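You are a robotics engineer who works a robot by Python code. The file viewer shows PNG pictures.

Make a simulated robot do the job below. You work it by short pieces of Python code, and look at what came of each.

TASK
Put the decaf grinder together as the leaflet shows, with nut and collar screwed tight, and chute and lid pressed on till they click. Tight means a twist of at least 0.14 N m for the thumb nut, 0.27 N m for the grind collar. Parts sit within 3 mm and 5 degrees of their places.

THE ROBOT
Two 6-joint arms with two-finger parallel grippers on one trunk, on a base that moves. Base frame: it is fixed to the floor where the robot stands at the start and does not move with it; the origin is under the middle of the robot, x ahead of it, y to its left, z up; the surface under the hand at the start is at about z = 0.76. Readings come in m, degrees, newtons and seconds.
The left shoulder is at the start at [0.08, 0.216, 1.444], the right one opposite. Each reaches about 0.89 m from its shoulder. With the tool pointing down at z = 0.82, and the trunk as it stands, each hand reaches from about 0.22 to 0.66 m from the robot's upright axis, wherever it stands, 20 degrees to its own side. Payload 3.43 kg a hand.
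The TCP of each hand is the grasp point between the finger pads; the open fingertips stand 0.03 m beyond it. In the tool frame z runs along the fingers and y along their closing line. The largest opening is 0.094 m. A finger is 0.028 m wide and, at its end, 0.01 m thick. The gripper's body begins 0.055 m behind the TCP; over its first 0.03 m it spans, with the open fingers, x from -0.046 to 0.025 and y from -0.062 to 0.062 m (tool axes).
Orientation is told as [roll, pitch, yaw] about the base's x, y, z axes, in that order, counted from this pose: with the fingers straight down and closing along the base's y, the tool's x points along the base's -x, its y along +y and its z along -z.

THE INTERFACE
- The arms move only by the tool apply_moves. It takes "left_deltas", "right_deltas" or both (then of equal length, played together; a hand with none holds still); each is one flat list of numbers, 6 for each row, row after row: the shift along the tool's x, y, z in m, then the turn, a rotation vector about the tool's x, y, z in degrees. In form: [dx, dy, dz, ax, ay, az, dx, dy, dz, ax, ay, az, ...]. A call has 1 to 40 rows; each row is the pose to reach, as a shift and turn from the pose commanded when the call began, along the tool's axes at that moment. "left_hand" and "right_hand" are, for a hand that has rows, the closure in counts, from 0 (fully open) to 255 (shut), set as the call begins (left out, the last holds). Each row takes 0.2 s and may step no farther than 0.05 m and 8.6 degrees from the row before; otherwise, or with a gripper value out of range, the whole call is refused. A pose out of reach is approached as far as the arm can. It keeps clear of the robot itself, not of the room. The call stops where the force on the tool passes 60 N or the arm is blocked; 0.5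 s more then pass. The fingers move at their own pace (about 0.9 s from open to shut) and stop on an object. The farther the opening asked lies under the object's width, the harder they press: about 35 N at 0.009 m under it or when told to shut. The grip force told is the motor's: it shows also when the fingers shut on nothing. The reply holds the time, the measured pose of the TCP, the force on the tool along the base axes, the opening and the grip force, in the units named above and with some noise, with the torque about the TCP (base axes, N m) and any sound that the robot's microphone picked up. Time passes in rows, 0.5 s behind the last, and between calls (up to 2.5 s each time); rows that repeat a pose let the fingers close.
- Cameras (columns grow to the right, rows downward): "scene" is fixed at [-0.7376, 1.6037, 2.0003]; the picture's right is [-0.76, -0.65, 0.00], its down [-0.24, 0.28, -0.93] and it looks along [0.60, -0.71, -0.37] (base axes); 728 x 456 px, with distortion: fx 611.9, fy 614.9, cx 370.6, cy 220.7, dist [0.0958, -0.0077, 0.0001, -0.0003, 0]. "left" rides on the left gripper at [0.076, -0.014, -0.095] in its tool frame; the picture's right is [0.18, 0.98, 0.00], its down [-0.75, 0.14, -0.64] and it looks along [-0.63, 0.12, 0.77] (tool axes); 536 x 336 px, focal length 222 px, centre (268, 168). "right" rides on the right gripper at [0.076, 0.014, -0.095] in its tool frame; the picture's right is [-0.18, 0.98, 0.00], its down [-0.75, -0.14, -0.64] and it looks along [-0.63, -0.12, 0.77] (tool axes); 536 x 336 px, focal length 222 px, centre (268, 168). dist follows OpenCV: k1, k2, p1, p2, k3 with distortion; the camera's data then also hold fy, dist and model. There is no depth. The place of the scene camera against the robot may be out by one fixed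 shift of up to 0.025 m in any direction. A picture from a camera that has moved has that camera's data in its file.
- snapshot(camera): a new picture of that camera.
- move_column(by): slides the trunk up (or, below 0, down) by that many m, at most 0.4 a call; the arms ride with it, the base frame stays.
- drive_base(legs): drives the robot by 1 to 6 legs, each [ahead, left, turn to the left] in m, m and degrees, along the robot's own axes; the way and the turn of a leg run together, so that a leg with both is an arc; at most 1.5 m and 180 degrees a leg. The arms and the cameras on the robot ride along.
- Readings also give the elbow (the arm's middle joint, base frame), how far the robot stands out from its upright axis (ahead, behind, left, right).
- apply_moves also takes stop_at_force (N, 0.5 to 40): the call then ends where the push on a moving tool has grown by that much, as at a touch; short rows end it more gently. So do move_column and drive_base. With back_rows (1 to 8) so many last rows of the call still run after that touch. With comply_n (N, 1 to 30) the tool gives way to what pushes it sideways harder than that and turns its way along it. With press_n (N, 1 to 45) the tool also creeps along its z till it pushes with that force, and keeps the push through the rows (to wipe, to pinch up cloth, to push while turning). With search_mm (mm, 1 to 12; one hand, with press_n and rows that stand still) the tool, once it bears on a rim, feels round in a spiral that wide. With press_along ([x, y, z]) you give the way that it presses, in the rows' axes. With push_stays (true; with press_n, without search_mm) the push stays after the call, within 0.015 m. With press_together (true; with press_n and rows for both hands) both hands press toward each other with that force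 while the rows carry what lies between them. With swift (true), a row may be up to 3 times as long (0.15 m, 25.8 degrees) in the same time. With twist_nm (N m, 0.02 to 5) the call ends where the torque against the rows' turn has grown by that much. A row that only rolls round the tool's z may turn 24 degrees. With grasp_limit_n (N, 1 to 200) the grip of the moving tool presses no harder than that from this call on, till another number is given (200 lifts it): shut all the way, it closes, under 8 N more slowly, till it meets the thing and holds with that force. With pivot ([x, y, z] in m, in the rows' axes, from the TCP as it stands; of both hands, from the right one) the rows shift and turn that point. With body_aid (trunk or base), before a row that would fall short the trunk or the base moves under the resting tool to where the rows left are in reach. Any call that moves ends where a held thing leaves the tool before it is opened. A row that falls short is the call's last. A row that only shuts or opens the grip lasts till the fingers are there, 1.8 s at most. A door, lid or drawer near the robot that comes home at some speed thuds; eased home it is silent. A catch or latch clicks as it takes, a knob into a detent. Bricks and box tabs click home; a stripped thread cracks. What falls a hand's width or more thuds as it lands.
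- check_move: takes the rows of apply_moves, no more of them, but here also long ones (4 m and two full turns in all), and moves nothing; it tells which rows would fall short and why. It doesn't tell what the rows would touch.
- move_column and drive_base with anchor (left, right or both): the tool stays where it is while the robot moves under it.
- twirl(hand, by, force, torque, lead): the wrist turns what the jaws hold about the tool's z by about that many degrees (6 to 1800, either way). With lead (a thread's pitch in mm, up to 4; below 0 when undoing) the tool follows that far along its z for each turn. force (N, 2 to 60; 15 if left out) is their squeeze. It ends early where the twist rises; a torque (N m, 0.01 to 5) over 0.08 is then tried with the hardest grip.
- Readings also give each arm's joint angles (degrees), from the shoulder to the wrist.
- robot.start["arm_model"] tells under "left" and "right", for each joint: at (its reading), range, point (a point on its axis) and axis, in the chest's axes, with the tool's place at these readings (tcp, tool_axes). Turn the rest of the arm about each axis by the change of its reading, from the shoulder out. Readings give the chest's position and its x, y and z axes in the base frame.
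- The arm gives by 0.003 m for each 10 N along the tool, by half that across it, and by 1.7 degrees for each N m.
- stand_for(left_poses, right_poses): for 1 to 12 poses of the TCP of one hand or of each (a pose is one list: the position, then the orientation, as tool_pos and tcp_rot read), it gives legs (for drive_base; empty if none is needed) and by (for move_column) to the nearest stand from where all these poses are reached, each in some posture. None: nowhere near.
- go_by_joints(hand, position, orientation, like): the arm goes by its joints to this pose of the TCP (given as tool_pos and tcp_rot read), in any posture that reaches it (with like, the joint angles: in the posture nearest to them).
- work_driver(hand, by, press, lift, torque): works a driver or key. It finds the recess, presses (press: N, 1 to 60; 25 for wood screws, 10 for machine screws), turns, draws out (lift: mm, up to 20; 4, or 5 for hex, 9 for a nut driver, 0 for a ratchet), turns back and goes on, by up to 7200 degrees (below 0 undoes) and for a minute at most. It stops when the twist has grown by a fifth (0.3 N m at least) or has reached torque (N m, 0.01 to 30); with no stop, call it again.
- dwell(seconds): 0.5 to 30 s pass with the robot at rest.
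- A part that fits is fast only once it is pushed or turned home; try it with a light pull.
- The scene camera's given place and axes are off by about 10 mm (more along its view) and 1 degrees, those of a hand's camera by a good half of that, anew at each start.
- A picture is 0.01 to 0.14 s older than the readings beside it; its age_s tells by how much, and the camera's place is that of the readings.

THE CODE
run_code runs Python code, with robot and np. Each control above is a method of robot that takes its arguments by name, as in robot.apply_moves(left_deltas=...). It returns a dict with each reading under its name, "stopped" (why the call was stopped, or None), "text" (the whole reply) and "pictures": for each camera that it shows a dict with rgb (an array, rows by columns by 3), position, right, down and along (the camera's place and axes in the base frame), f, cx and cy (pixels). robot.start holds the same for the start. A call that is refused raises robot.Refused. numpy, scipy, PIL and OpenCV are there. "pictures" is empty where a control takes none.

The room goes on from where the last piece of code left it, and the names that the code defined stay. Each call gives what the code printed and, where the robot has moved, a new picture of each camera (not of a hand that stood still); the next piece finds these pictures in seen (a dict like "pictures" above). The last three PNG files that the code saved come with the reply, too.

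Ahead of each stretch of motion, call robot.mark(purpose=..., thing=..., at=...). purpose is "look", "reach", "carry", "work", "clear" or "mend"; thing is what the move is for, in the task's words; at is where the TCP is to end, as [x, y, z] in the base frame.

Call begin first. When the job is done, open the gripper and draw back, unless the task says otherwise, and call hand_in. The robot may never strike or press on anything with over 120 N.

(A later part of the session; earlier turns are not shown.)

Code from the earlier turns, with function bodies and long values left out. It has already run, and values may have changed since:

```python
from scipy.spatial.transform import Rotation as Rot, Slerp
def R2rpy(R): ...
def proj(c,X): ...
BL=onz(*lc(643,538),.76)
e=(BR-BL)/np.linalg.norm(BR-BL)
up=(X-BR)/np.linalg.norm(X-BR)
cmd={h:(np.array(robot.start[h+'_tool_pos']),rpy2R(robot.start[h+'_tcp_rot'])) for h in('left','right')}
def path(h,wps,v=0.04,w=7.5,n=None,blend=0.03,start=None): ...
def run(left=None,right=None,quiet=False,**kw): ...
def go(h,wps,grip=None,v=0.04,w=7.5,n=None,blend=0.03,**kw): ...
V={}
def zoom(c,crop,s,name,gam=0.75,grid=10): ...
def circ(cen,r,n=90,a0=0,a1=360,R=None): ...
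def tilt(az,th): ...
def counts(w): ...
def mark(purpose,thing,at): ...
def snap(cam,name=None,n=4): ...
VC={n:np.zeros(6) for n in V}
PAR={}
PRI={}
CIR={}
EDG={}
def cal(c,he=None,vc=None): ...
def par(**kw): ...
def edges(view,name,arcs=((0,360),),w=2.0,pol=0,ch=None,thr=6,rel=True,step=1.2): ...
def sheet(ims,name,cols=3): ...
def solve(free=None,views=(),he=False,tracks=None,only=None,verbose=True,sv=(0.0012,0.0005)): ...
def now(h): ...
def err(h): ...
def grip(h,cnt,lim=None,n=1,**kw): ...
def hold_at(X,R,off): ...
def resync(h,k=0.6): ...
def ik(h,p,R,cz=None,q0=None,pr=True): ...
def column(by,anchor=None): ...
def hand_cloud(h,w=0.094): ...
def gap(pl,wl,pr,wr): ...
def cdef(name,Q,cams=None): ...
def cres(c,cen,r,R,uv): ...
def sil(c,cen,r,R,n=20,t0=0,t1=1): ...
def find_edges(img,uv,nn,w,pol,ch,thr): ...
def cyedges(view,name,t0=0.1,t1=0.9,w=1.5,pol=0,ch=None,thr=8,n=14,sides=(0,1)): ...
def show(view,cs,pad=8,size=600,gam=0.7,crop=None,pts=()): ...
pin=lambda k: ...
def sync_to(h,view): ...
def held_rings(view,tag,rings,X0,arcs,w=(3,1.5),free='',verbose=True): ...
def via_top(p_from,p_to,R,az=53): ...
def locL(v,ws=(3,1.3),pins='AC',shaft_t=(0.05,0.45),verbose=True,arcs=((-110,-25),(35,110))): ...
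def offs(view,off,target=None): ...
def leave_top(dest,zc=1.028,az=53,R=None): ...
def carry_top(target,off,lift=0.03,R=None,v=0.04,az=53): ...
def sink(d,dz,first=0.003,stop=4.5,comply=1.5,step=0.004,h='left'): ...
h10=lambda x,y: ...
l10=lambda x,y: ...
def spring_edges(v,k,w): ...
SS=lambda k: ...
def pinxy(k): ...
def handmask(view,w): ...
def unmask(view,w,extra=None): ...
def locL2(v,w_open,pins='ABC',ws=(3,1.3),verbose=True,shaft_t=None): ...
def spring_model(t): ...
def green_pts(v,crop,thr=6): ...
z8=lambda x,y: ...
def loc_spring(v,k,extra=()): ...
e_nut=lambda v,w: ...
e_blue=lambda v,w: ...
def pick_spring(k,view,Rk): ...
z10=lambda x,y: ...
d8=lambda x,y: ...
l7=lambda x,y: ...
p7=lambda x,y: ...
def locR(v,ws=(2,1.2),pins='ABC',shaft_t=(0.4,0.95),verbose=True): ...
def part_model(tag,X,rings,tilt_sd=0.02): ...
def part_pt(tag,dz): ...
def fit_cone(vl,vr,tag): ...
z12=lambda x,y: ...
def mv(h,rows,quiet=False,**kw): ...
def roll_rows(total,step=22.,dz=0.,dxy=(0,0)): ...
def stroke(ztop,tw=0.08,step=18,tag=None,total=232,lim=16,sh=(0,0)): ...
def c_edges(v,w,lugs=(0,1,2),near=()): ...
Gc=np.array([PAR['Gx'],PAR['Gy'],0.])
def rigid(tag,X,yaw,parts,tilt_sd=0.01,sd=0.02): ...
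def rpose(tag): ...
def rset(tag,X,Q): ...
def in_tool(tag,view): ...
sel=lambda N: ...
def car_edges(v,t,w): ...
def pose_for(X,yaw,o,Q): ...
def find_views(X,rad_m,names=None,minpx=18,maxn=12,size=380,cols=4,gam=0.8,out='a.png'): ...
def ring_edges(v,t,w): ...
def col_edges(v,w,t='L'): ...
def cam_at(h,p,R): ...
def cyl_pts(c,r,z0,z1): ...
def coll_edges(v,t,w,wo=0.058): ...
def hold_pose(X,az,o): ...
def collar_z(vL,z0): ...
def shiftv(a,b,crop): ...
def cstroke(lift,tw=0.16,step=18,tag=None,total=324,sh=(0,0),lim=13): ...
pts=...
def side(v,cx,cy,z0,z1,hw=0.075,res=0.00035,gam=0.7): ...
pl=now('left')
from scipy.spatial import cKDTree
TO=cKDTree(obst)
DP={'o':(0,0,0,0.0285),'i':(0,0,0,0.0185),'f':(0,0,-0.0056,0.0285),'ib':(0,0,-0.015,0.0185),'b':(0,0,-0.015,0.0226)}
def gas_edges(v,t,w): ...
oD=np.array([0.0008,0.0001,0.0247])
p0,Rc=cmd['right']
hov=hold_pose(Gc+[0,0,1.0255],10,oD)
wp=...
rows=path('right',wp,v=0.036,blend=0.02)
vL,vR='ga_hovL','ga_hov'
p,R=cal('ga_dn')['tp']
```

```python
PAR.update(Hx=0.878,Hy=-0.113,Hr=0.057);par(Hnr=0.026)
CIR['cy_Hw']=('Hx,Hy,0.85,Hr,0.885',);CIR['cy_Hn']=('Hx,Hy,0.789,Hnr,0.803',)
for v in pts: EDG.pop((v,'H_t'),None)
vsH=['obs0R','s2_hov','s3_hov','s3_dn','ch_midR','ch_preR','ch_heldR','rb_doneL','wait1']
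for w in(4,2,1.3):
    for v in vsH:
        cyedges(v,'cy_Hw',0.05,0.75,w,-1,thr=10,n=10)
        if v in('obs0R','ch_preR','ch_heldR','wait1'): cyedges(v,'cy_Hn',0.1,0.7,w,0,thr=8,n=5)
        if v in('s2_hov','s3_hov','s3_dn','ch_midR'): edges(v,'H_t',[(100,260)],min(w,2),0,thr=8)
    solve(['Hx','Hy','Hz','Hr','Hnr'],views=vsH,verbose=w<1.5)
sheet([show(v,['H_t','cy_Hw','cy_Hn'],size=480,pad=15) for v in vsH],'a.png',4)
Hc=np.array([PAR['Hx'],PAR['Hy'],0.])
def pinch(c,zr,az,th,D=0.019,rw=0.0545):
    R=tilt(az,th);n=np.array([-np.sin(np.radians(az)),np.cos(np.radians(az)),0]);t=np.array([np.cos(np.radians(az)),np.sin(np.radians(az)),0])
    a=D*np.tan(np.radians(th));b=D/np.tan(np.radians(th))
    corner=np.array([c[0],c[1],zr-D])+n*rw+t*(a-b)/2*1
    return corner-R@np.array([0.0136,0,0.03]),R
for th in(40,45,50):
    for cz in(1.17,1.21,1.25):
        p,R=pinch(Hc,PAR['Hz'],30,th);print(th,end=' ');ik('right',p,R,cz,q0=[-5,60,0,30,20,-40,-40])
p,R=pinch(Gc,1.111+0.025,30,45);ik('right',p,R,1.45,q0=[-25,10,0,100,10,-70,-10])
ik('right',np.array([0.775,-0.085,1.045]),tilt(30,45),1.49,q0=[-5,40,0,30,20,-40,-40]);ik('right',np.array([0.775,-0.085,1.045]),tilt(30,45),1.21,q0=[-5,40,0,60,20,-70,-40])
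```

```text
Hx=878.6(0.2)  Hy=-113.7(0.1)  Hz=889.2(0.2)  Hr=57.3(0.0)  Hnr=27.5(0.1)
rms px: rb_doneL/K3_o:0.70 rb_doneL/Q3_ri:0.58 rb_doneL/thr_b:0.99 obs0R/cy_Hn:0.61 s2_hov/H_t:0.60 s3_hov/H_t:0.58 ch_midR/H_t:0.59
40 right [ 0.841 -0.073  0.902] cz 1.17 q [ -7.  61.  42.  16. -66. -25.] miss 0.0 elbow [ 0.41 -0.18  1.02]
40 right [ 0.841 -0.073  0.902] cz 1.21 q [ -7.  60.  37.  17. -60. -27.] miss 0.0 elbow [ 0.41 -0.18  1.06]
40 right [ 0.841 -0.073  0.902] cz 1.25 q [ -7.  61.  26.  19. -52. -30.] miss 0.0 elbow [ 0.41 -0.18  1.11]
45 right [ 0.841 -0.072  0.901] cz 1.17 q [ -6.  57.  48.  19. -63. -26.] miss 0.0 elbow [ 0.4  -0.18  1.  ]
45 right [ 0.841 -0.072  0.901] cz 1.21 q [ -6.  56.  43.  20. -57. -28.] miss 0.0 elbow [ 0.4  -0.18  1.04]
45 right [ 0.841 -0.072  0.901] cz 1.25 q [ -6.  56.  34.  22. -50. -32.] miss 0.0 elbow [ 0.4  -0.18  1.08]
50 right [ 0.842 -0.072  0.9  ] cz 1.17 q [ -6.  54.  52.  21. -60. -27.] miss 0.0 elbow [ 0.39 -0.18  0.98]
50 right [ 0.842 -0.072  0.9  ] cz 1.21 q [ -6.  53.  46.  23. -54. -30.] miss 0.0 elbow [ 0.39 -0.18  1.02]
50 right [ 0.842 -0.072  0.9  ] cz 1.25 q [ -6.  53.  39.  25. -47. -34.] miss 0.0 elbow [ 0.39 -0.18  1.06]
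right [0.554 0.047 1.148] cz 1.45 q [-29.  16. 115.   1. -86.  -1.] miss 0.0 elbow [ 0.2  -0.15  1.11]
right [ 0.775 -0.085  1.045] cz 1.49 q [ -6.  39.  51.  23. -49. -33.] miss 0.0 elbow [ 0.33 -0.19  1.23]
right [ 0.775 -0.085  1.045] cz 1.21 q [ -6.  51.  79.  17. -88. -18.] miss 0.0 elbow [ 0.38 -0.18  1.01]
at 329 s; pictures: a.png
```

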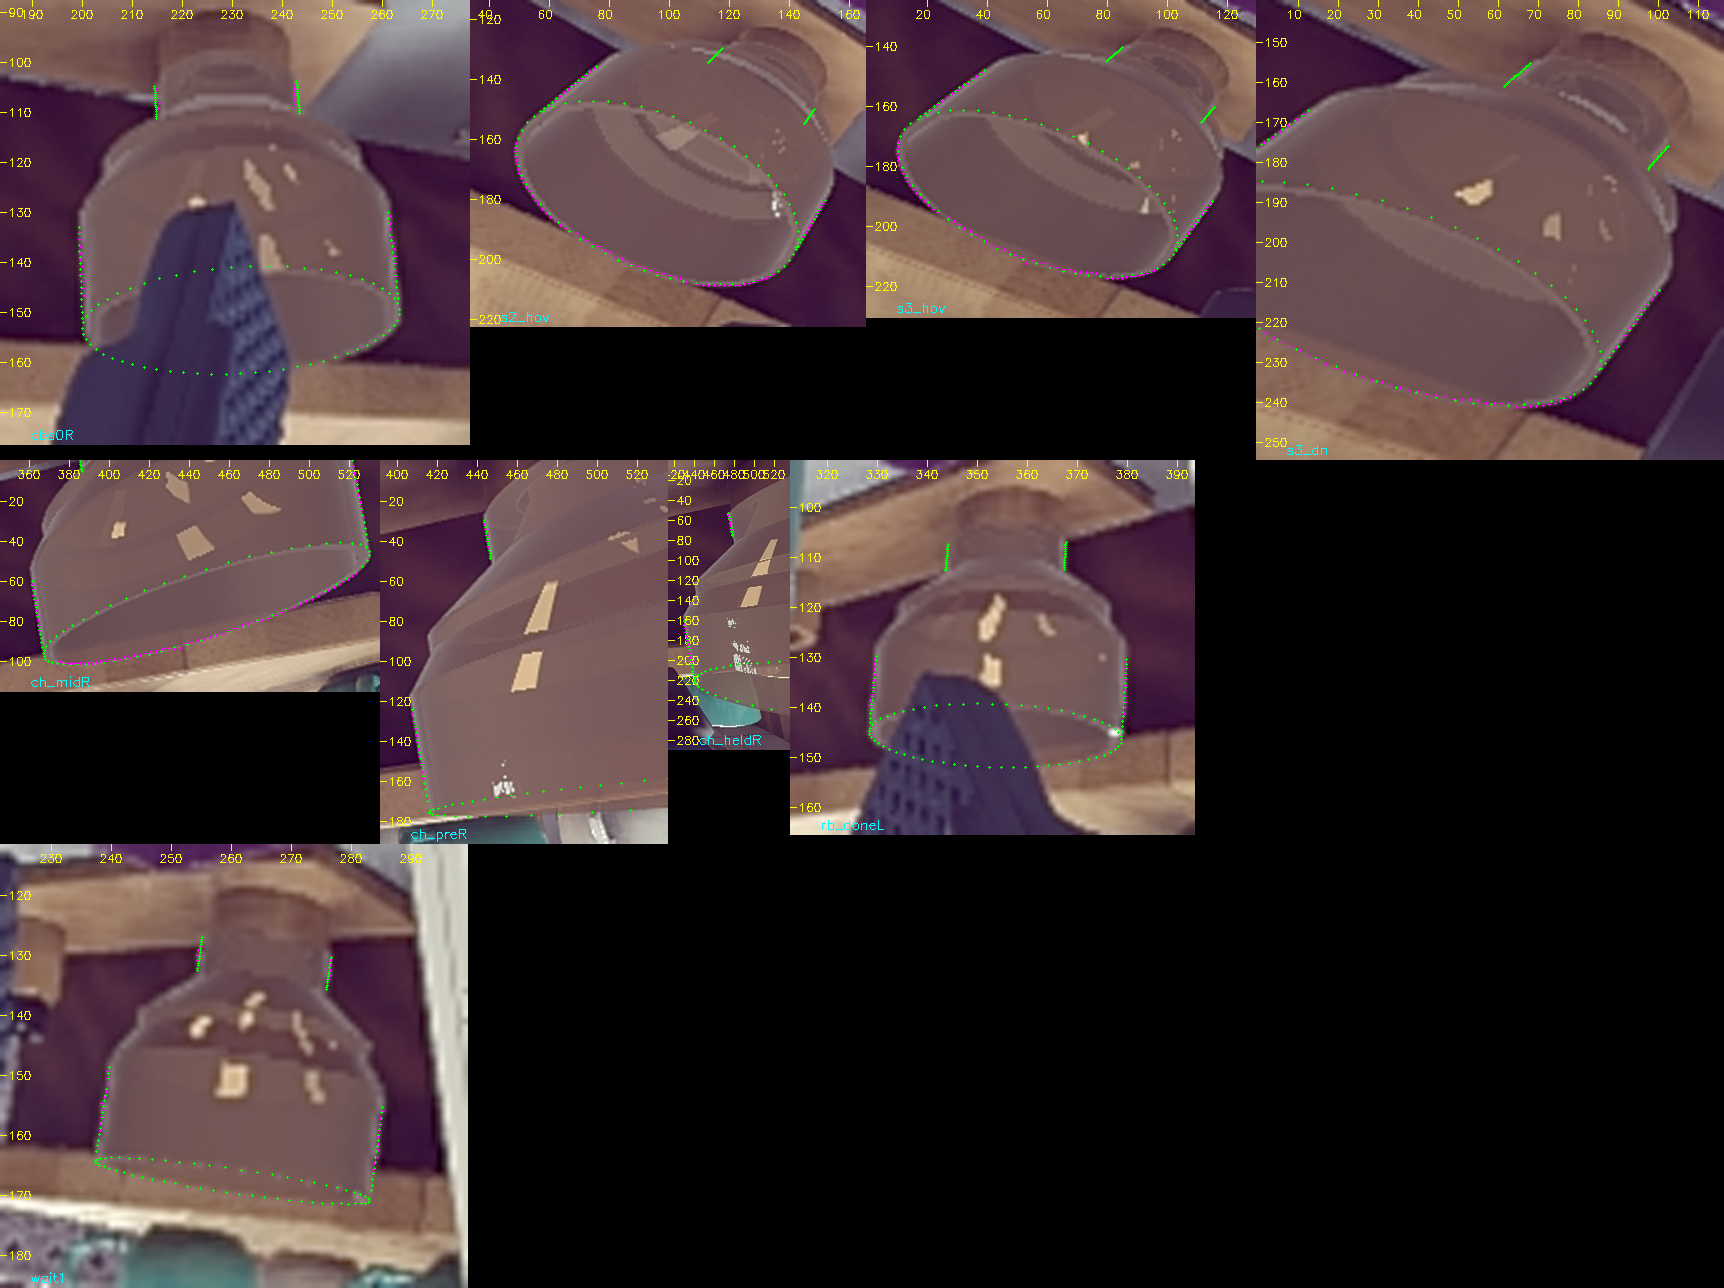

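```python
def pinch(c,zr,az,th,D=0.028,ro=0.0571,wall=0.0028):
    R=tilt(az,th);n=np.array([-np.sin(np.radians(az)),np.cos(np.radians(az)),0]);t=np.array([np.cos(np.radians(az)),np.sin(np.radians(az)),0])
    a=D*np.tan(np.radians(th));b=0.0272*np.cos(np.radians(th));ri=ro-wall
    rin=np.sqrt(ri**2-((a+b)/2)**2)
    corner=np.array([c[0],c[1],zr-D])+n*(ro+rin)/2+t*(a-b)/2
    return corner-R@np.array([0.0136,0,0.03]),R
for th in(28,32,36):
    for cz in(1.17,1.20,1.23):
        p,R=pinch(Hc,PAR['Hz'],25,th);print(th,end=' ');ik('right',p,R,cz,q0=[-5,60,0,30,20,-40,-40])
pH,RH=pinch(Hc,PAR['Hz'],25,33)
pG,_=pinch(Gc,1.111+0.022,25,33);ik('right',pG,RH,1.45,q0=[-25,10,0,100,10,-70,-10])
leafpts=np.array([BL+s*e+t*up for s in np.linspace(0.2,0.423,24) for t in np.linspace(0,0.27,28)]);TLf=cKDTree(leafpts)
print('leaflet gap',[round(TLf.query(pH+[0,0,dz]+hand_cloud('right',0.03)@RH.T)[0].min(),3) for dz in(0,0.03,0.06)])
for p,az,t in[((0.52,0.19,1.14),-68,48),((0.52,0.21,1.14),-70,48),((0.55,0.21,1.14),-78,50),((0.55,0.22,1.15),-78,52)]:
    R=tilt(az,t);p=np.array(p);ik('left',p,R,1.49,q0=[10,7,0,97,41,-95,-73]);p2=p-[0,0,0.04]
    c=cam_at('left',p2,R);uv=proj(c,np.vstack([cyl_pts(Gc,0.03,1.0,1.05),cyl_pts(Gc,0.06,1.05,1.16)]))
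    print('   gap',round(min(gap((p2,R),0.076,(pG+[0,0,dz],RH),0.03) for dz in(-0.022,0,0.03)),3),uv.min(0).round(),uv.max(0).round())
```

```text
28 right [ 0.85  -0.068  0.894] cz 1.17 q [ -9.  76.  12.   8. -59. -18.] miss 9.9 elbow [ 0.44 -0.16  1.12]
28 right [ 0.85  -0.068  0.894] cz 1.2 q [ -9.  73.  12.   9. -56. -19.] miss 13.5 elbow [ 0.43 -0.16  1.13]
28 right [ 0.85  -0.068  0.894] cz 1.23 q [ -9.  71.  12.   9. -53. -19.] miss 18.2 elbow [ 0.43 -0.16  1.15]
32 right [ 0.849 -0.068  0.894] cz 1.17 q [ -9.  76.  12.  10. -57. -20.] miss 1.9 elbow [ 0.44 -0.16  1.12]
32 right [ 0.849 -0.068  0.894] cz 1.2 q [ -9.  73.  12.  10. -54. -20.] miss 5.7 elbow [ 0.43 -0.16  1.13]
32 right [ 0.849 -0.068  0.894] cz 1.23 q [ -9.  70.  12.  11. -50. -21.] miss 10.7 elbow [ 0.43 -0.16  1.14]
36 right [ 0.849 -0.068  0.893] cz 1.17 q [ -8.  67.  30.  11. -62. -19.] miss 0.0 elbow [ 0.42 -0.17  1.06]
36 right [ 0.849 -0.068  0.893] cz 1.2 q [ -8.  68.  21.  12. -55. -21.] miss 0.0 elbow [ 0.43 -0.16  1.1 ]
36 right [ 0.849 -0.068  0.893] cz 1.23 q [ -8.  70.  12.  13. -47. -22.] miss 3.7 elbow [ 0.43 -0.16  1.14]
right [0.562 0.052 1.138] cz 1.45 q [-30.  23. 108.  -3. -98.   4.] miss 0.0 elbow [ 0.23 -0.13  1.13]
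leaflet gap [np.float64(0.068), np.float64(0.065), np.float64(0.064)]
left [0.52 0.19 1.14] cz 1.49 q [  17.   12.  110.   51. -107.  -63.] miss 0.0 elbow [0.19 0.25 1.14]
   gap 0.082 [202.  95.] [299. 225.]
left [0.52 0.21 1.14] cz 1.49 q [  19.   13.  107.   52. -110.  -66.] miss 0.0 elbow [0.19 0.26 1.15]
   gap 0.101 [205.  99.] [296. 221.]
left [0.55 0.21 1.14] cz 1.49 q [  19.   20.   96.   55. -111.  -73.] miss 0.0 elbow [0.23 0.27 1.16]
   gap 0.095 [205.  92.] [299. 218.]
left [0.55 0.22 1.15] cz 1.49 q [  20.   21.   96.   57. -112.  -73.] miss 0.0 elbow [0.24 0.27 1.17]
   gap 0.102 [207.  81.] [298. 204.]
at 329 s; pictures: none, as the robot has not moved
```

```python
pH,RH=pinch(Hc,PAR['Hz'],30,38,D=0.029);ik('right',pH,RH,1.20,q0=[-5,60,0,30,20,-40,-40])
W1=np.array([0.775,-0.095,1.05]);ik('right',W1,RH,1.49,q0=[-5,40,0,30,20,-40,-40]);ik('right',W1,RH,1.20,q0=[-5,40,0,60,20,-70,-40])
OBL2=(np.array([0.52,0.175,1.15]),tilt(-66,50));ik('left',*OBL2,q0=[10,7,0,97,41,-95,-73])
p0,Rc=cmd['right'];cmd['left']=now('left')
Rr_=path('right',[(p0+[0,0,0.022],Rc),(p0+[0.05,-0.04,0.035],tilt(16,10)),(W1,RH)],v=0.03,blend=0.012)
L=path('left',[OBL2],n=len(Rr_))
obst=np.vstack([cyl_pts(Gc,0.062,0.93,0.985),cyl_pts(Gc,0.029,0.985,1.009),cyl_pts(Gc,0.056,0.78,0.93),cyl_pts([0.5015,0.017],0.027,0.80,0.91)]);TO=cKDTree(obst)
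print([round(float(TO.query(p+hand_cloud('right',0.068)@R.T)[0].min()),3) for p,R in Rr_],min(gap(a,0.076,b,0.068) for a,b in zip(L,Rr_)))
print('left low',(OBL2[0]+hand_cloud('left',0.076)@OBL2[1].T)[:,2].min()-0.29,TO.query(OBL2[0]-[0,0,0.2]+hand_cloud('left',0.076)@OBL2[1].T)[0].min())
```

```text
right [ 0.846 -0.071  0.892] cz 1.2 q [ -7.  64.  28.  16. -58. -27.] miss 0.0 elbow [ 0.42 -0.17  1.08]
right [ 0.775 -0.095  1.05 ] cz 1.49 q [ -6.  42.  48.  18. -56. -30.] miss 0.0 elbow [ 0.35 -0.19  1.25]
right [ 0.775 -0.095  1.05 ] cz 1.2 q [ -6.  57.  74.  15. -95. -18.] miss 0.0 elbow [ 0.4  -0.18  1.03]
left [0.52  0.175 1.15 ] cz 1.4893 q [  15.   11.  112.   51. -105.  -59.] miss 0.0 elbow [0.18 0.24 1.14]
[0.007, 0.019, 0.025, 0.027, 0.039, 0.051, 0.067, 0.087, 0.106, 0.11] 0.09140939821952612
left low 0.8301449583943619 0.0889875710737868
at 329 s; pictures: none, as the robot has not moved
```

```python
mark('clear','gasket',p0+[0,0,0.022])
grip('right',counts(0.068),quiet=True)
mark('reach','hopper',pH)
r=run(left=L,right=Rr_)
snap('left','ga_doneL');snap('right','ho_mid')
column(-0.289,'right')
tH=RH[:,2]
preH=pH+np.array([0,0,0.042])-0.012*np.array([np.cos(np.radians(30)),np.sin(np.radians(30)),0])
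go('right',[(preH,RH)],grip=counts(0.032),v=0.03)
err('right')
snap('right','ho_pre')
sheet([show('ho_pre',['H_t','cy_Hw','cy_Hn'],size=1100,crop=(0,0,400,260)),zoom(V['ga_doneL'],(215,50,325,130),5,None,0.6)],'a.png',2)
```

```text
t 331.9 stopped: None
  left [0.5193, 0.1748, 1.1494] [0.2, -49.9, -66.2] F [-0.2, -1.2, -0.4] T [-0.02, 0.0, 0.03] w 0.0757 g 0.2 q [15.2, 10.5, 0.0, 112.3, 51.3, -104.4, -59.3]
  right [0.7765, -0.0966, 1.0477] [0.0, -38.3, 30.1] F [0.2, -0.6, 0.2] T [0.03, -0.01, -0.04] w 0.0677 g 0.1 q [-5.4, 42.0, 0.0, 48.2, 18.2, -55.9, -30.2]
  | left joints allow a turn about the tool's z of: [110.0, -230.0] | right joints allow a turn about the tool's z of: [200.0, -140.0]
t 336.6 stopped: None
  left [0.5215, 0.1738, 0.8611] [0.2, -49.9, -66.2] F [0.2, -0.4, 0.6] T [-0.01, 0.0, -0.03] w 0.0757 g 0.1 q [15.2, 10.5, 0.0, 112.4, 51.3, -104.4, -59.2]
  right [0.7754, -0.0958, 1.0493] [0.1, -38.2, 29.9] F [0.4, 0.2, 1.5] T [-0.01, 0.03, -0.02] w 0.0677 g 0.1 q [-5.5, 56.5, 0.0, 74.0, 15.0, -94.8, -18.5]
  chest [-0.0006, 0.0003, 1.201]
  moved left [   0.3   -0.6 -288.8]
  moved right [-0.8 -0.5  0.1]
t 338.4 stopped: None
  right [0.8373, -0.0775, 0.932] [0.1, -37.8, 30.0] F [-0.2, 0.4, -0.6] T [0.0, -0.02, 0.03] w 0.0399 g 0.3 q [-6.5, 60.6, 0.0, 43.1, 15.3, -68.9, -24.5]
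  | right joints allow a turn about the tool's z of: [190.0, -140.0]
  now right [ 0.8371 -0.0771  0.9349] [  0.18 -38.06  29.93] now-cmd mm [ 1.7 -0.1  0.7] [0.15 0.02 0.04]
at 339 s; pictures: scene, right, left, a.png
```

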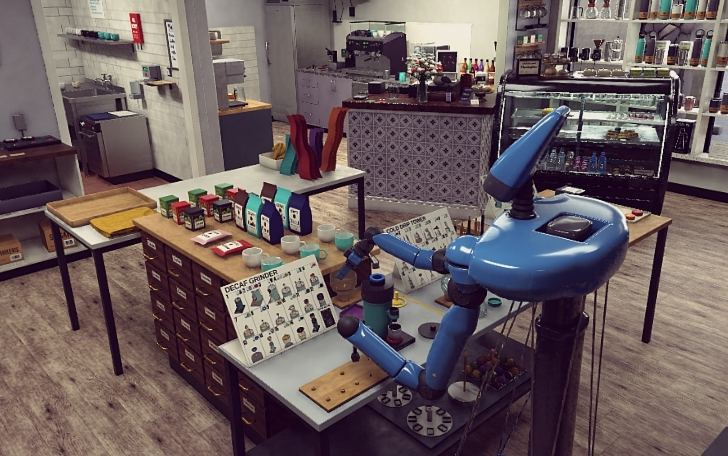

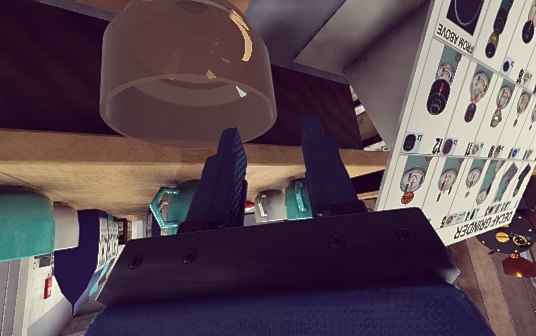

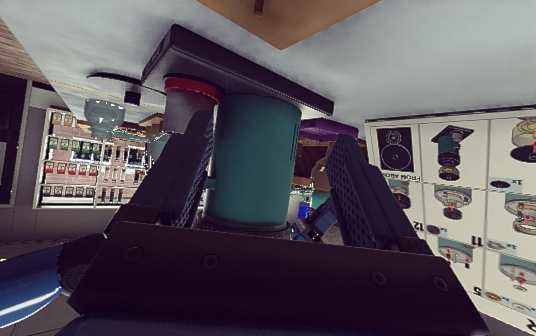

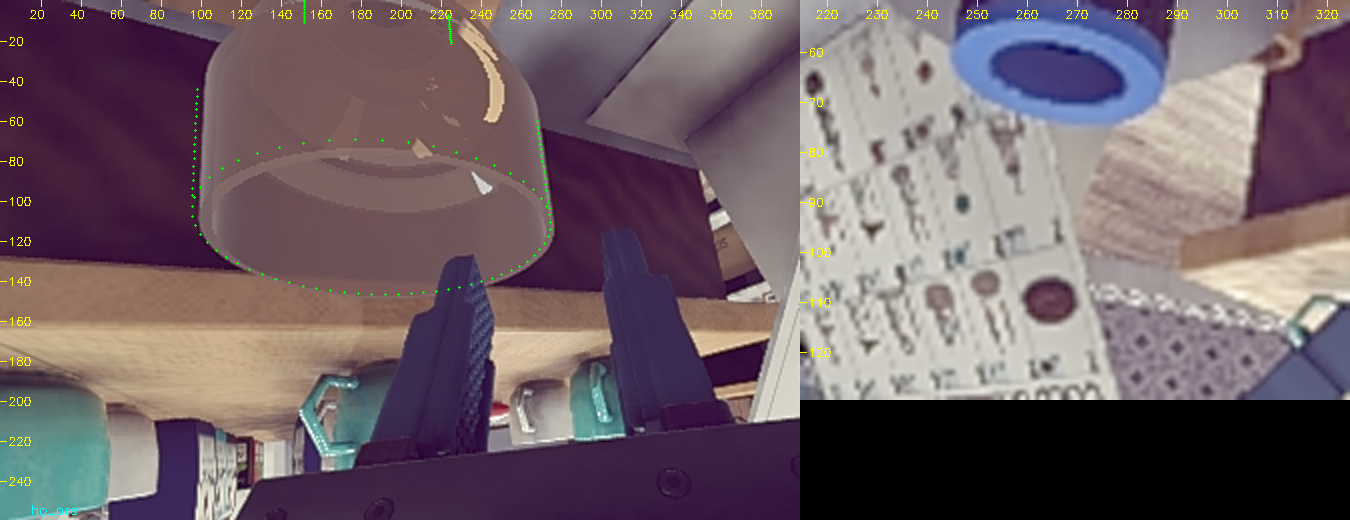

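```python
par(Hri=0.054);CIR['H_i']=('Hx,Hy,Hz,Hri',)
v='ho_pre'
NH0=None
for w in(5,2.5,1.3):
    cyedges(v,'cy_Hw',0.1,0.9,w,-1,thr=10,n=14);edges(v,'H_t',[(-100,-70),(-130,-100),(130,215)],w,0,thr=8)
    if w<3: edges(v,'H_i',[(-110,-60),(-50,50)],w,0,thr=3);edges(v,'H_t',[(-130,-70),(-50,50),(130,215)],w,0,thr=4)
    cyedges('ho_mid','cy_Hw',0.1,0.9,w,-1,thr=10,n=14);edges('ho_mid','H_t',[(100,260)],w,0,thr=8)
    unmask(v,0.04)
    solve(['Hx','Hy','Hz','Hr','Hri'],views=vsH+[v,'ho_mid'],verbose=w<1.5,sv=(0.0012,0.0012))
print(VC[v],VC['ho_mid'])
sheet([show(v,['H_t','H_i','cy_Hw','cy_Hn'],size=1000,pad=10),show('ho_mid',['H_t','H_i','cy_Hw','cy_Hn'],size=600,pad=10)],'a.png',2)
```

```text
Hx=878.6(0.2)  Hy=-113.7(0.1)  Hz=889.1(0.2)  Hr=57.3(0.0)  Hri=54.2(0.1)
rms px: rb_doneL/K3_o:0.70 rb_doneL/Q3_ri:0.59 rb_doneL/thr_b:0.97 obs0R/cy_Hn:0.63 s2_hov/H_t:0.60 s3_hov/H_t:0.59 ch_midR/H_t:0.57
[-0.0013 -0.0018 -0.0002 -0.0014 -0.0012 -0.0015] [-0.0007 -0.0001 -0.0003 -0.0005 -0.0017 -0.0001]
at 339 s; pictures: a.png
```

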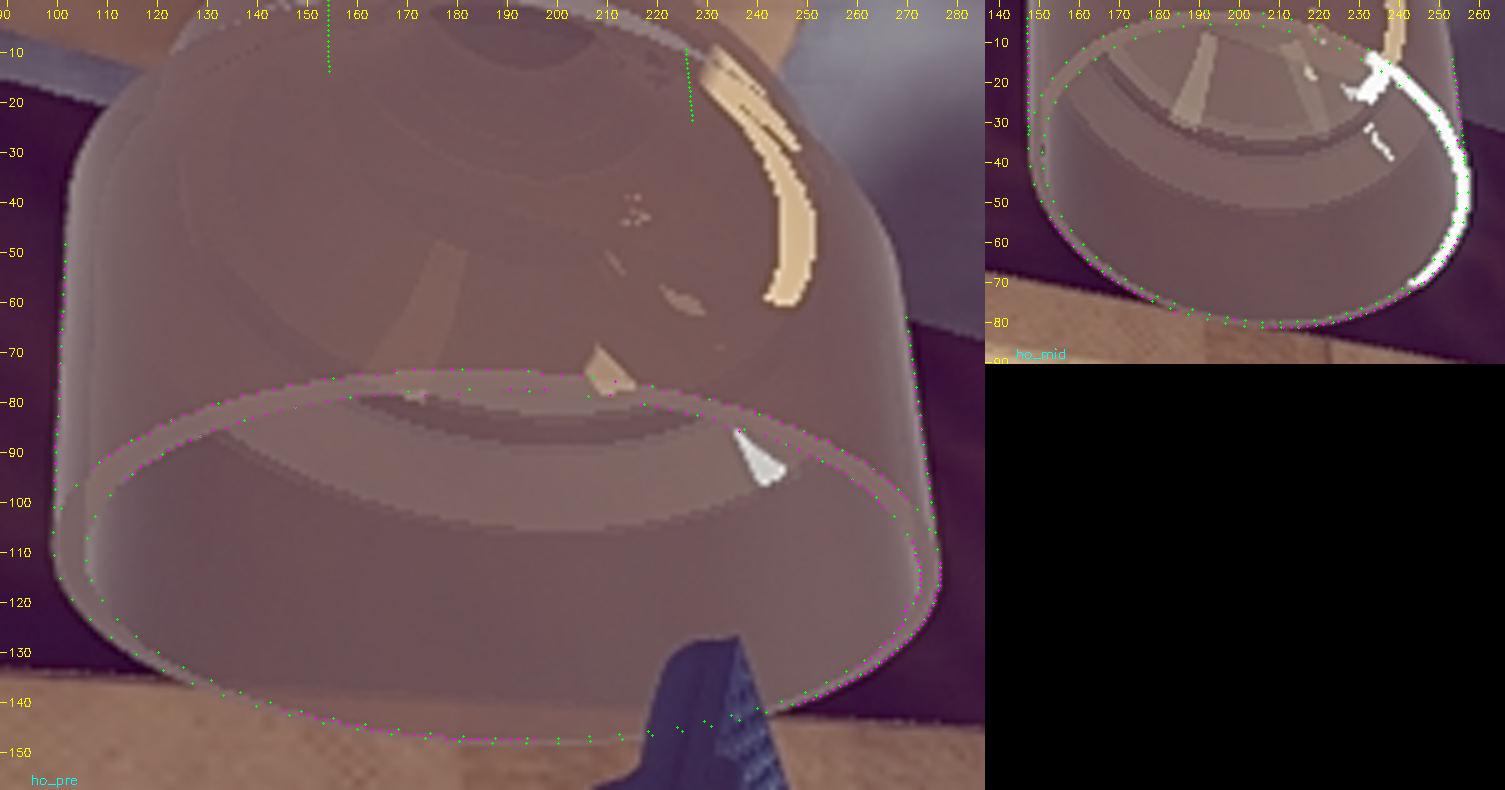

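```python
Hc=np.array([PAR['Hx'],PAR['Hy'],0.])
pH,RH=pinch(Hc,PAR['Hz'],30,38,D=0.029,ro=0.0572,wall=0.003)
sync_to('right','ho_pre')
r=go('right',[(pH,RH)],v=0.018,stop_at_force=5)
err('right')
snap('right','ho_at');v='ho_at';w_=r['right_grip_width']
for w in(4,2,1.3):
    cyedges(v,'cy_Hw',0.1,0.9,w,-1,thr=10,n=14,sides=(0,1));edges(v,'H_t',[(0,360)],w,0,thr=4);cyedges(v,'cy_Hn',0.1,0.7,w,0,thr=6,n=6)
    unmask(v,w_)
    solve('zzz',views=[v],verbose=w<1.5,sv=(0.0012,0.0015))
p,R=cal(v)['tp'];print('error in tool axes',R.T@(p-pH)*1e3,(p-pH)*1e3)
sheet([show(v,['H_t','H_i','cy_Hw','cy_Hn'],size=1100,pad=40)],'a.png',2)
```

```text
t 340.8 stopped: None
  right [0.8453, -0.071, 0.8926] [0.2, -37.8, 30.0] F [0.4, 0.3, -0.3] T [0.04, 0.02, -0.03] w 0.0321 g 0.0 q [-7.0, 64.1, 0.0, 28.7, 16.6, -58.2, -27.3]
  | right joints allow a turn about the tool's z of: [200.0, -140.0]
  now right [ 0.8458 -0.0708  0.8929] [  0.25 -37.99  29.88] now-cmd mm [0.1 0.3 0.7] [0.16 0.11 0.03]

rms px: ho_at/cy_Hn:0.69
 vc ho_at [-1.64 -2.19 -0.01 -0.91 -0.16 -0.23]
error in tool axes [-0.0506  0.0757 -0.7869] [-0.423  -0.1577  0.6509]
at 341 s; pictures: scene, right, a.png
```

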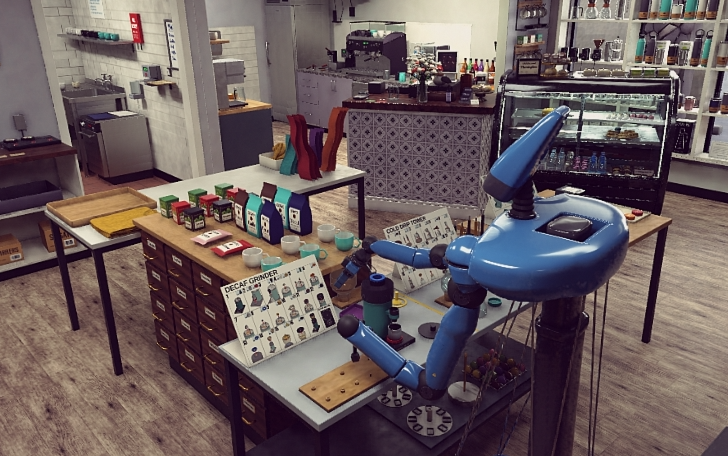

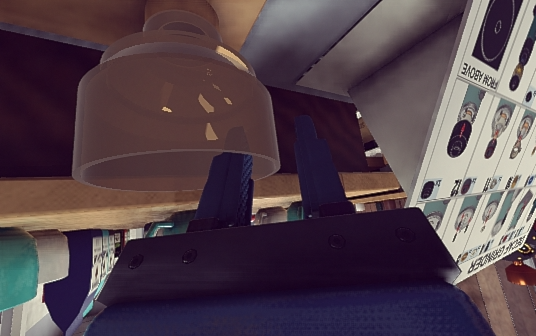

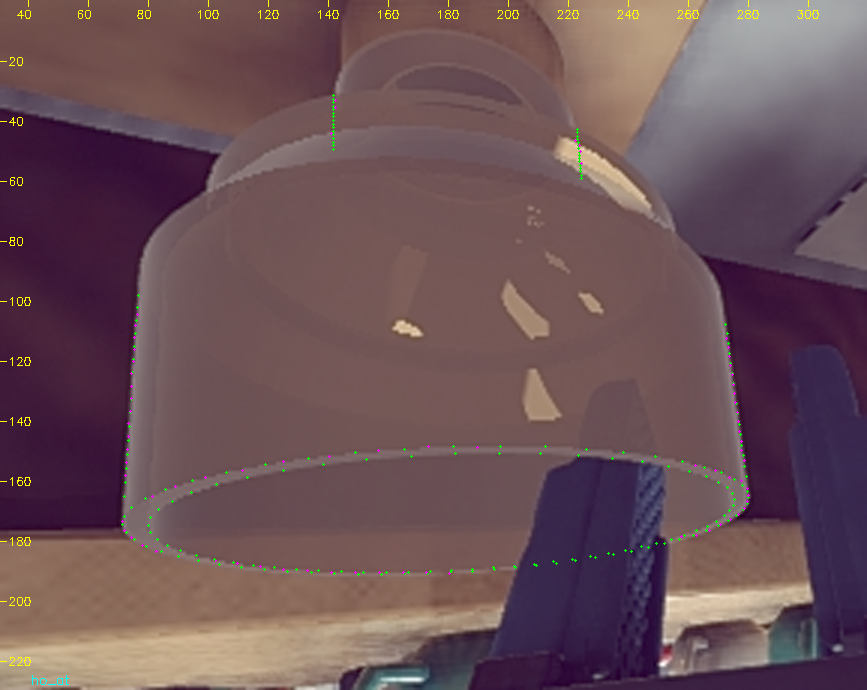

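```python
r=grip('right',255,28)
snap('right','ho_held');v='ho_held'
par(Hsh=0.102,Hsr=0.0275)
HP={'t':(0,0,0,0.0573),'i':(0,0,0,0.0542),'w':(0,0,-0.044,0.0573),'s':(0,0,'-Hsh','Hsr')}
def hop_model(t,X,Q=None):
    N=rigid(t,X,0,HP,0.03,sd=0.01)
    if Q is not None: rset(t,X,Q)
    # cylinders: x,y,z0,r,z1,slope x,slope y
    CIR['cy_%sw'%t]=('{t}x-{t}b*0.04,{t}y+{t}a*0.04,{t}z-0.04,0.0573,{t}z,{t}b,-{t}a'.format(t=t),)
    CIR['cy_%sn'%t]=('{t}x-{t}b*0.101,{t}y+{t}a*0.101,{t}z-0.101,Hsr,{t}z-0.085,{t}b,-{t}a'.format(t=t),)
    return N+['cy_%sw'%t,'cy_%sn'%t]
def hop_edges(v,t,w,wo=0.007):
    cyedges(v,'cy_%sw'%t,0.1,0.9,w,0,thr=10,n=14);edges(v,t+'_t',[(0,360)],w,0,thr=4);edges(v,t+'_s',[(-70,70)],w,0,thr=5);unmask(v,wo)
NA=hop_model('J0',Hc+[0,0,PAR['Hz']]);NB=hop_model('J1',Hc+[0,0,PAR['Hz']])
for w in(4,2,1.3):
    hop_edges('ho_at','J0',w,0.032);solve(['Hsh'],verbose=w<1.5)
for w in(5,3,2,1.3):
    hop_edges(v,'J1',w);solve(['J1'+k for k in'xyzab'],verbose=w<1.5)
oH,QH=in_tool('J1',v);print(oH,QH[:,2],RH.T@[0,0,1])
sheet([show('ho_at',NA,size=800,pad=20),show(v,NB,size=800,pad=20)],'a.png',2)
```

```text
t 341.9 stopped: None
  right [0.8444, -0.0698, 0.8928] [0.4, -37.9, 29.8] F [-0.6, 1.2, 0.2] T [0.04, 0.02, -0.01] w 0.0076 g 18.0 q [-7.1, 64.0, 0.0, 28.9, 16.6, -58.4, -27.2]
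  | right joints allow a turn about the tool's z of: [200.0, -140.0]
Hsh=99.6(0.1)
rms px: 
J1x=878.4(0.1)  J1y=-111.9(0.1)  J1z=889.9(0.1)  J1a=-6.8(1.1)  J1b=4.7(0.9)
rms px: 
[-0.0048 -0.0536  0.008 ] [-0.6195  0.0081 -0.785 ] [-0.6157  0.     -0.788 ]
at 342 s; pictures: scene, right, a.png
```

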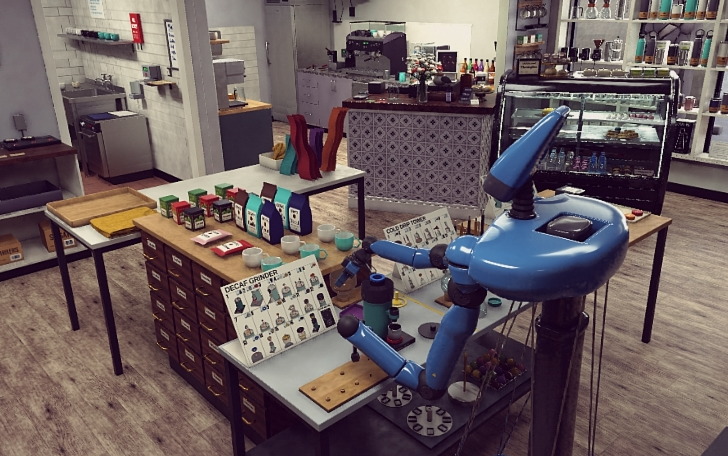

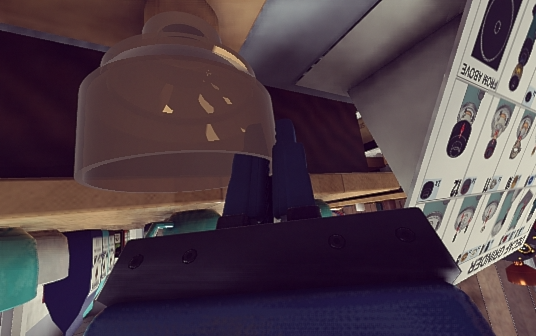

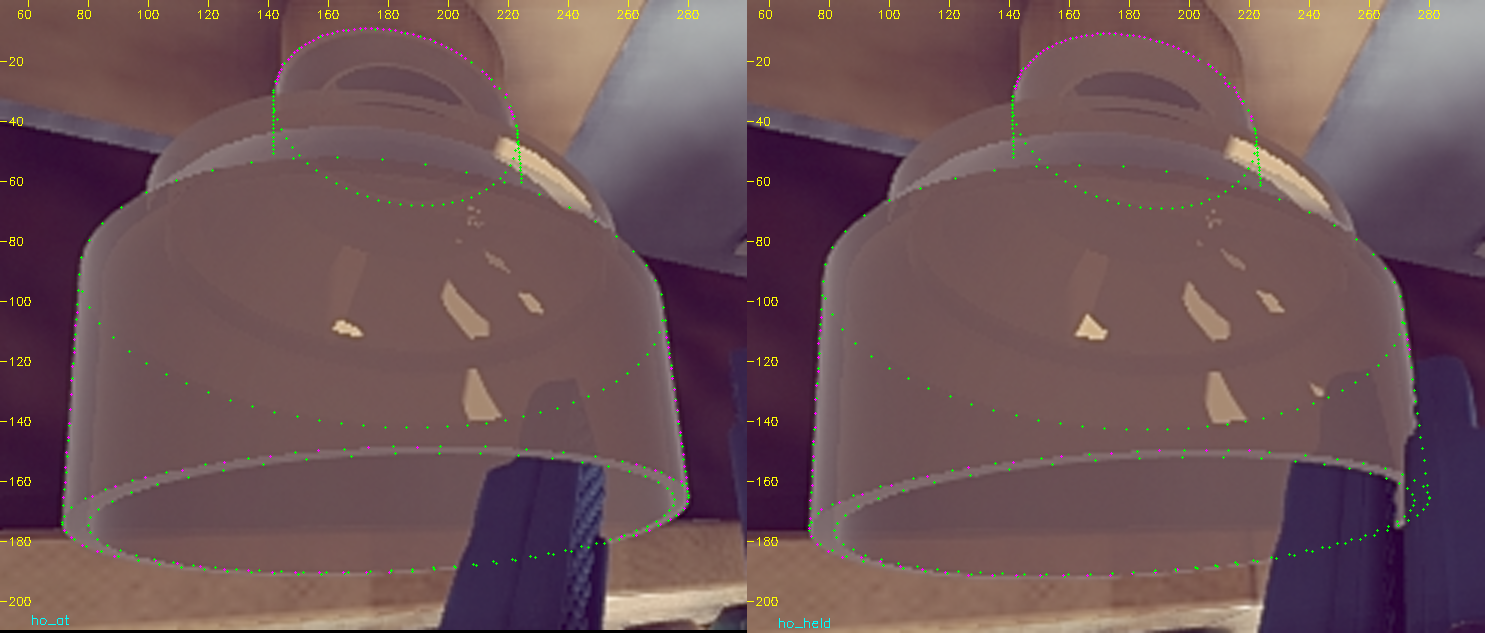

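```python
mark('carry','hopper',pinch(Gc,1.109,30,38,D=0.029,ro=0.0572,wall=0.003)[0])
p0,Rc=cmd['right']
r=go('right',[(p0+[0,0,0.026],Rc)],v=0.013,stop_at_force=8)
snap('right','ho_up');v='ho_up'
p,R=cal(v)['tp'];NB=hop_model('J2',p+R@oH,R@QH)
for w in(5,3,2,1.3):
    hop_edges(v,'J2',w);solve(['J2'+k for k in'xyzab'],verbose=w<1.5)
oH2,QH2=in_tool('J2',v);print(oH2,QH2[:,2])
sheet([show(v,NB,size=900,pad=20)],'a.png',2)
```

```text
t 343.5 stopped: None
  right [0.8456, -0.0706, 0.9168] [0.2, -37.9, 29.8] F [-1.6, -0.6, -1.1] T [0.05, 0.04, 0.02] w 0.0071 g 28.5 q [-7.1, 64.0, 0.0, 33.1, 15.8, -62.5, -25.8]
  | right joints allow a turn about the tool's z of: [190.0, -140.0]
J2x=880.2(0.1)  J2y=-112.7(0.1)  J2z=913.2(0.1)  J2a=-14.6(1.0)  J2b=0.9(0.9)
rms px: 
[-0.0048 -0.0531  0.0076] [-0.6185  0.0137 -0.7857]
at 344 s; pictures: scene, right, a.png
```

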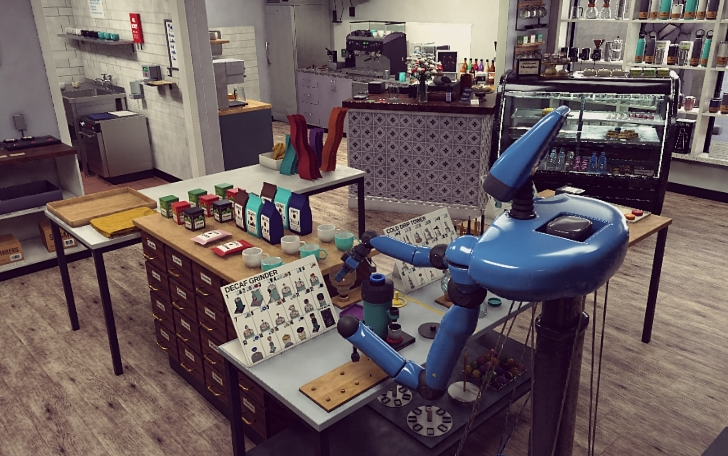

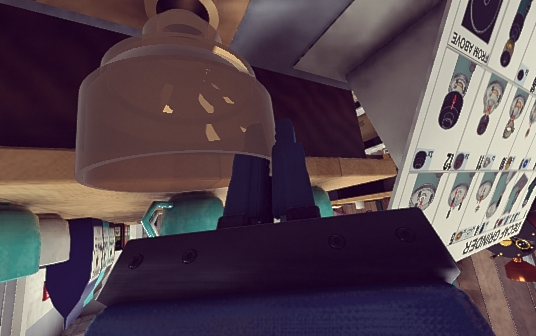

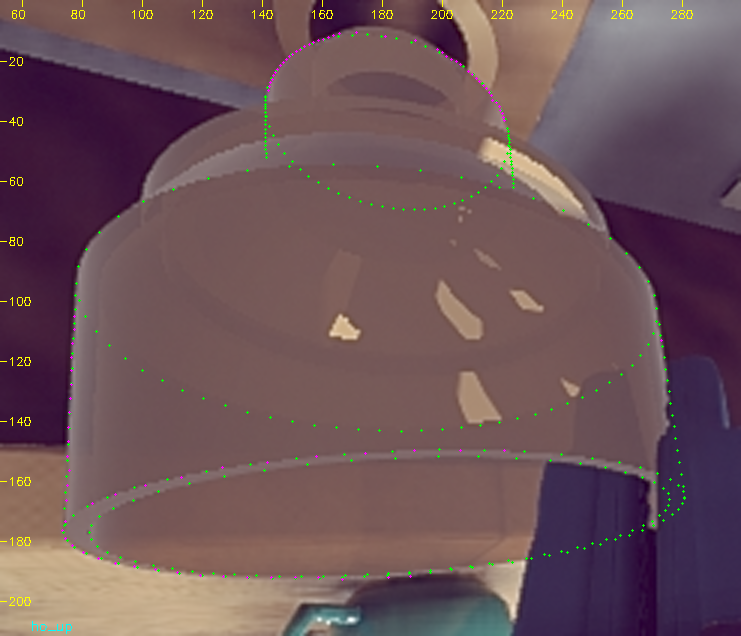

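```python
column(0.25)
def upright(R,Q):
    z=R@Q[:,2];ax=np.cross(z,[0,0,1.]);return Rot.from_rotvec(ax).as_matrix()@R
RHu=upright(RH,QH2);print(R2rpy(RHu))
hovH=hold_at(Gc+[0,0,1.009+0.0996+0.028],RHu,oH2);ik('right',*hovH,q0=[-25,10,0,100,10,-70,-10])
p0,Rc=cmd['right']
rows=path('right',[(hovH[0]+[0.04,-0.017,0.016],RHu),hovH],v=0.033,blend=0.02)
pl=now('left');print(pl[0],min(gap(pl,0.076,b,0.007) for b in rows),[(round(float(np.hypot(*(p+R@oH2-Gc)[:2])),3),round(float((p+R@oH2)[2]-0.1186),3)) for p,R in rows])
r=run(right=rows)
err('right')
snap('left','ho_hovL');snap('right','ho_hov')
p,R=cal('ho_hov')['tp'];NB=hop_model('J3',p+R@oH2,R@QH2)
NG=rigid('E3',Gc+[0,0,1.009],0,DP,0.003,sd=0.0005)
sheet([show('ho_hovL',NB+['E3_o','E3_i','F_s'],size=800,gam=0.6,crop=(200,55,330,200)),show('ho_hov',NB+['E3_o','E3_i','F_s'],size=800,gam=0.6,crop=(60,0,300,200))],'a.png',2)
```

```text
t 347.2 stopped: None
  left [0.521, 0.1741, 1.1099] [0.3, -50.0, -66.1] F [0.6, 0.5, -1.1] T [-0.02, -0.03, -0.03] w 0.0757 g 0.0 q [15.1, 10.4, 0.0, 112.3, 51.3, -104.4, -59.2]
  right [0.846, -0.0715, 1.1671] [0.2, -37.9, 29.8] F [-0.3, 0.5, -0.8] T [0.05, 0.05, -0.03] w 0.0071 g 28.7 q [-7.1, 64.0, 0.0, 33.3, 15.8, -62.6, -25.8]
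  chest [0.0006, -0.0001, 1.4506]
  moved left [  0.2  -0.9 249.2]
  moved right [ -0.2   1.  249.8]
[  0.9999 -38.2074  29.3829]
right [0.557 0.048 1.14 ] cz 1.4506 q [-28.  19. 112.   2. -93.  -1.] miss 0.0 elbow [ 0.22 -0.14  1.12]
[0.5204 0.1742 1.1089] 0.08228694039208058 [(0.302, 1.044), (0.274, 1.043), (0.244, 1.042), (0.214, 1.041), (0.184, 1.039), (0.154, 1.038), (0.124, 1.037), (0.094, 1.036), (0.064, 1.035), (0.035, 1.03), (0.009, 1.021), (0.0, 1.018)]
t 350.0 stopped: None
  right [0.5567, 0.0479, 1.139] [0.8, -38.4, 29.3] F [-0.4, 0.5, -1.8] T [0.06, 0.05, -0.02] w 0.0071 g 29.0 q [-28.4, 19.0, 0.0, 111.9, 1.4, -92.5, -0.6]
  | right joints allow a turn about the tool's z of: [170.0, -170.0]
  now right [0.5562 0.0489 1.1409] [  0.94 -38.34  29.2 ] now-cmd mm [-1.   1.2  0.5] [ 0.02 -0.13 -0.22]
at 350 s; pictures: scene, right, left, a.png
```

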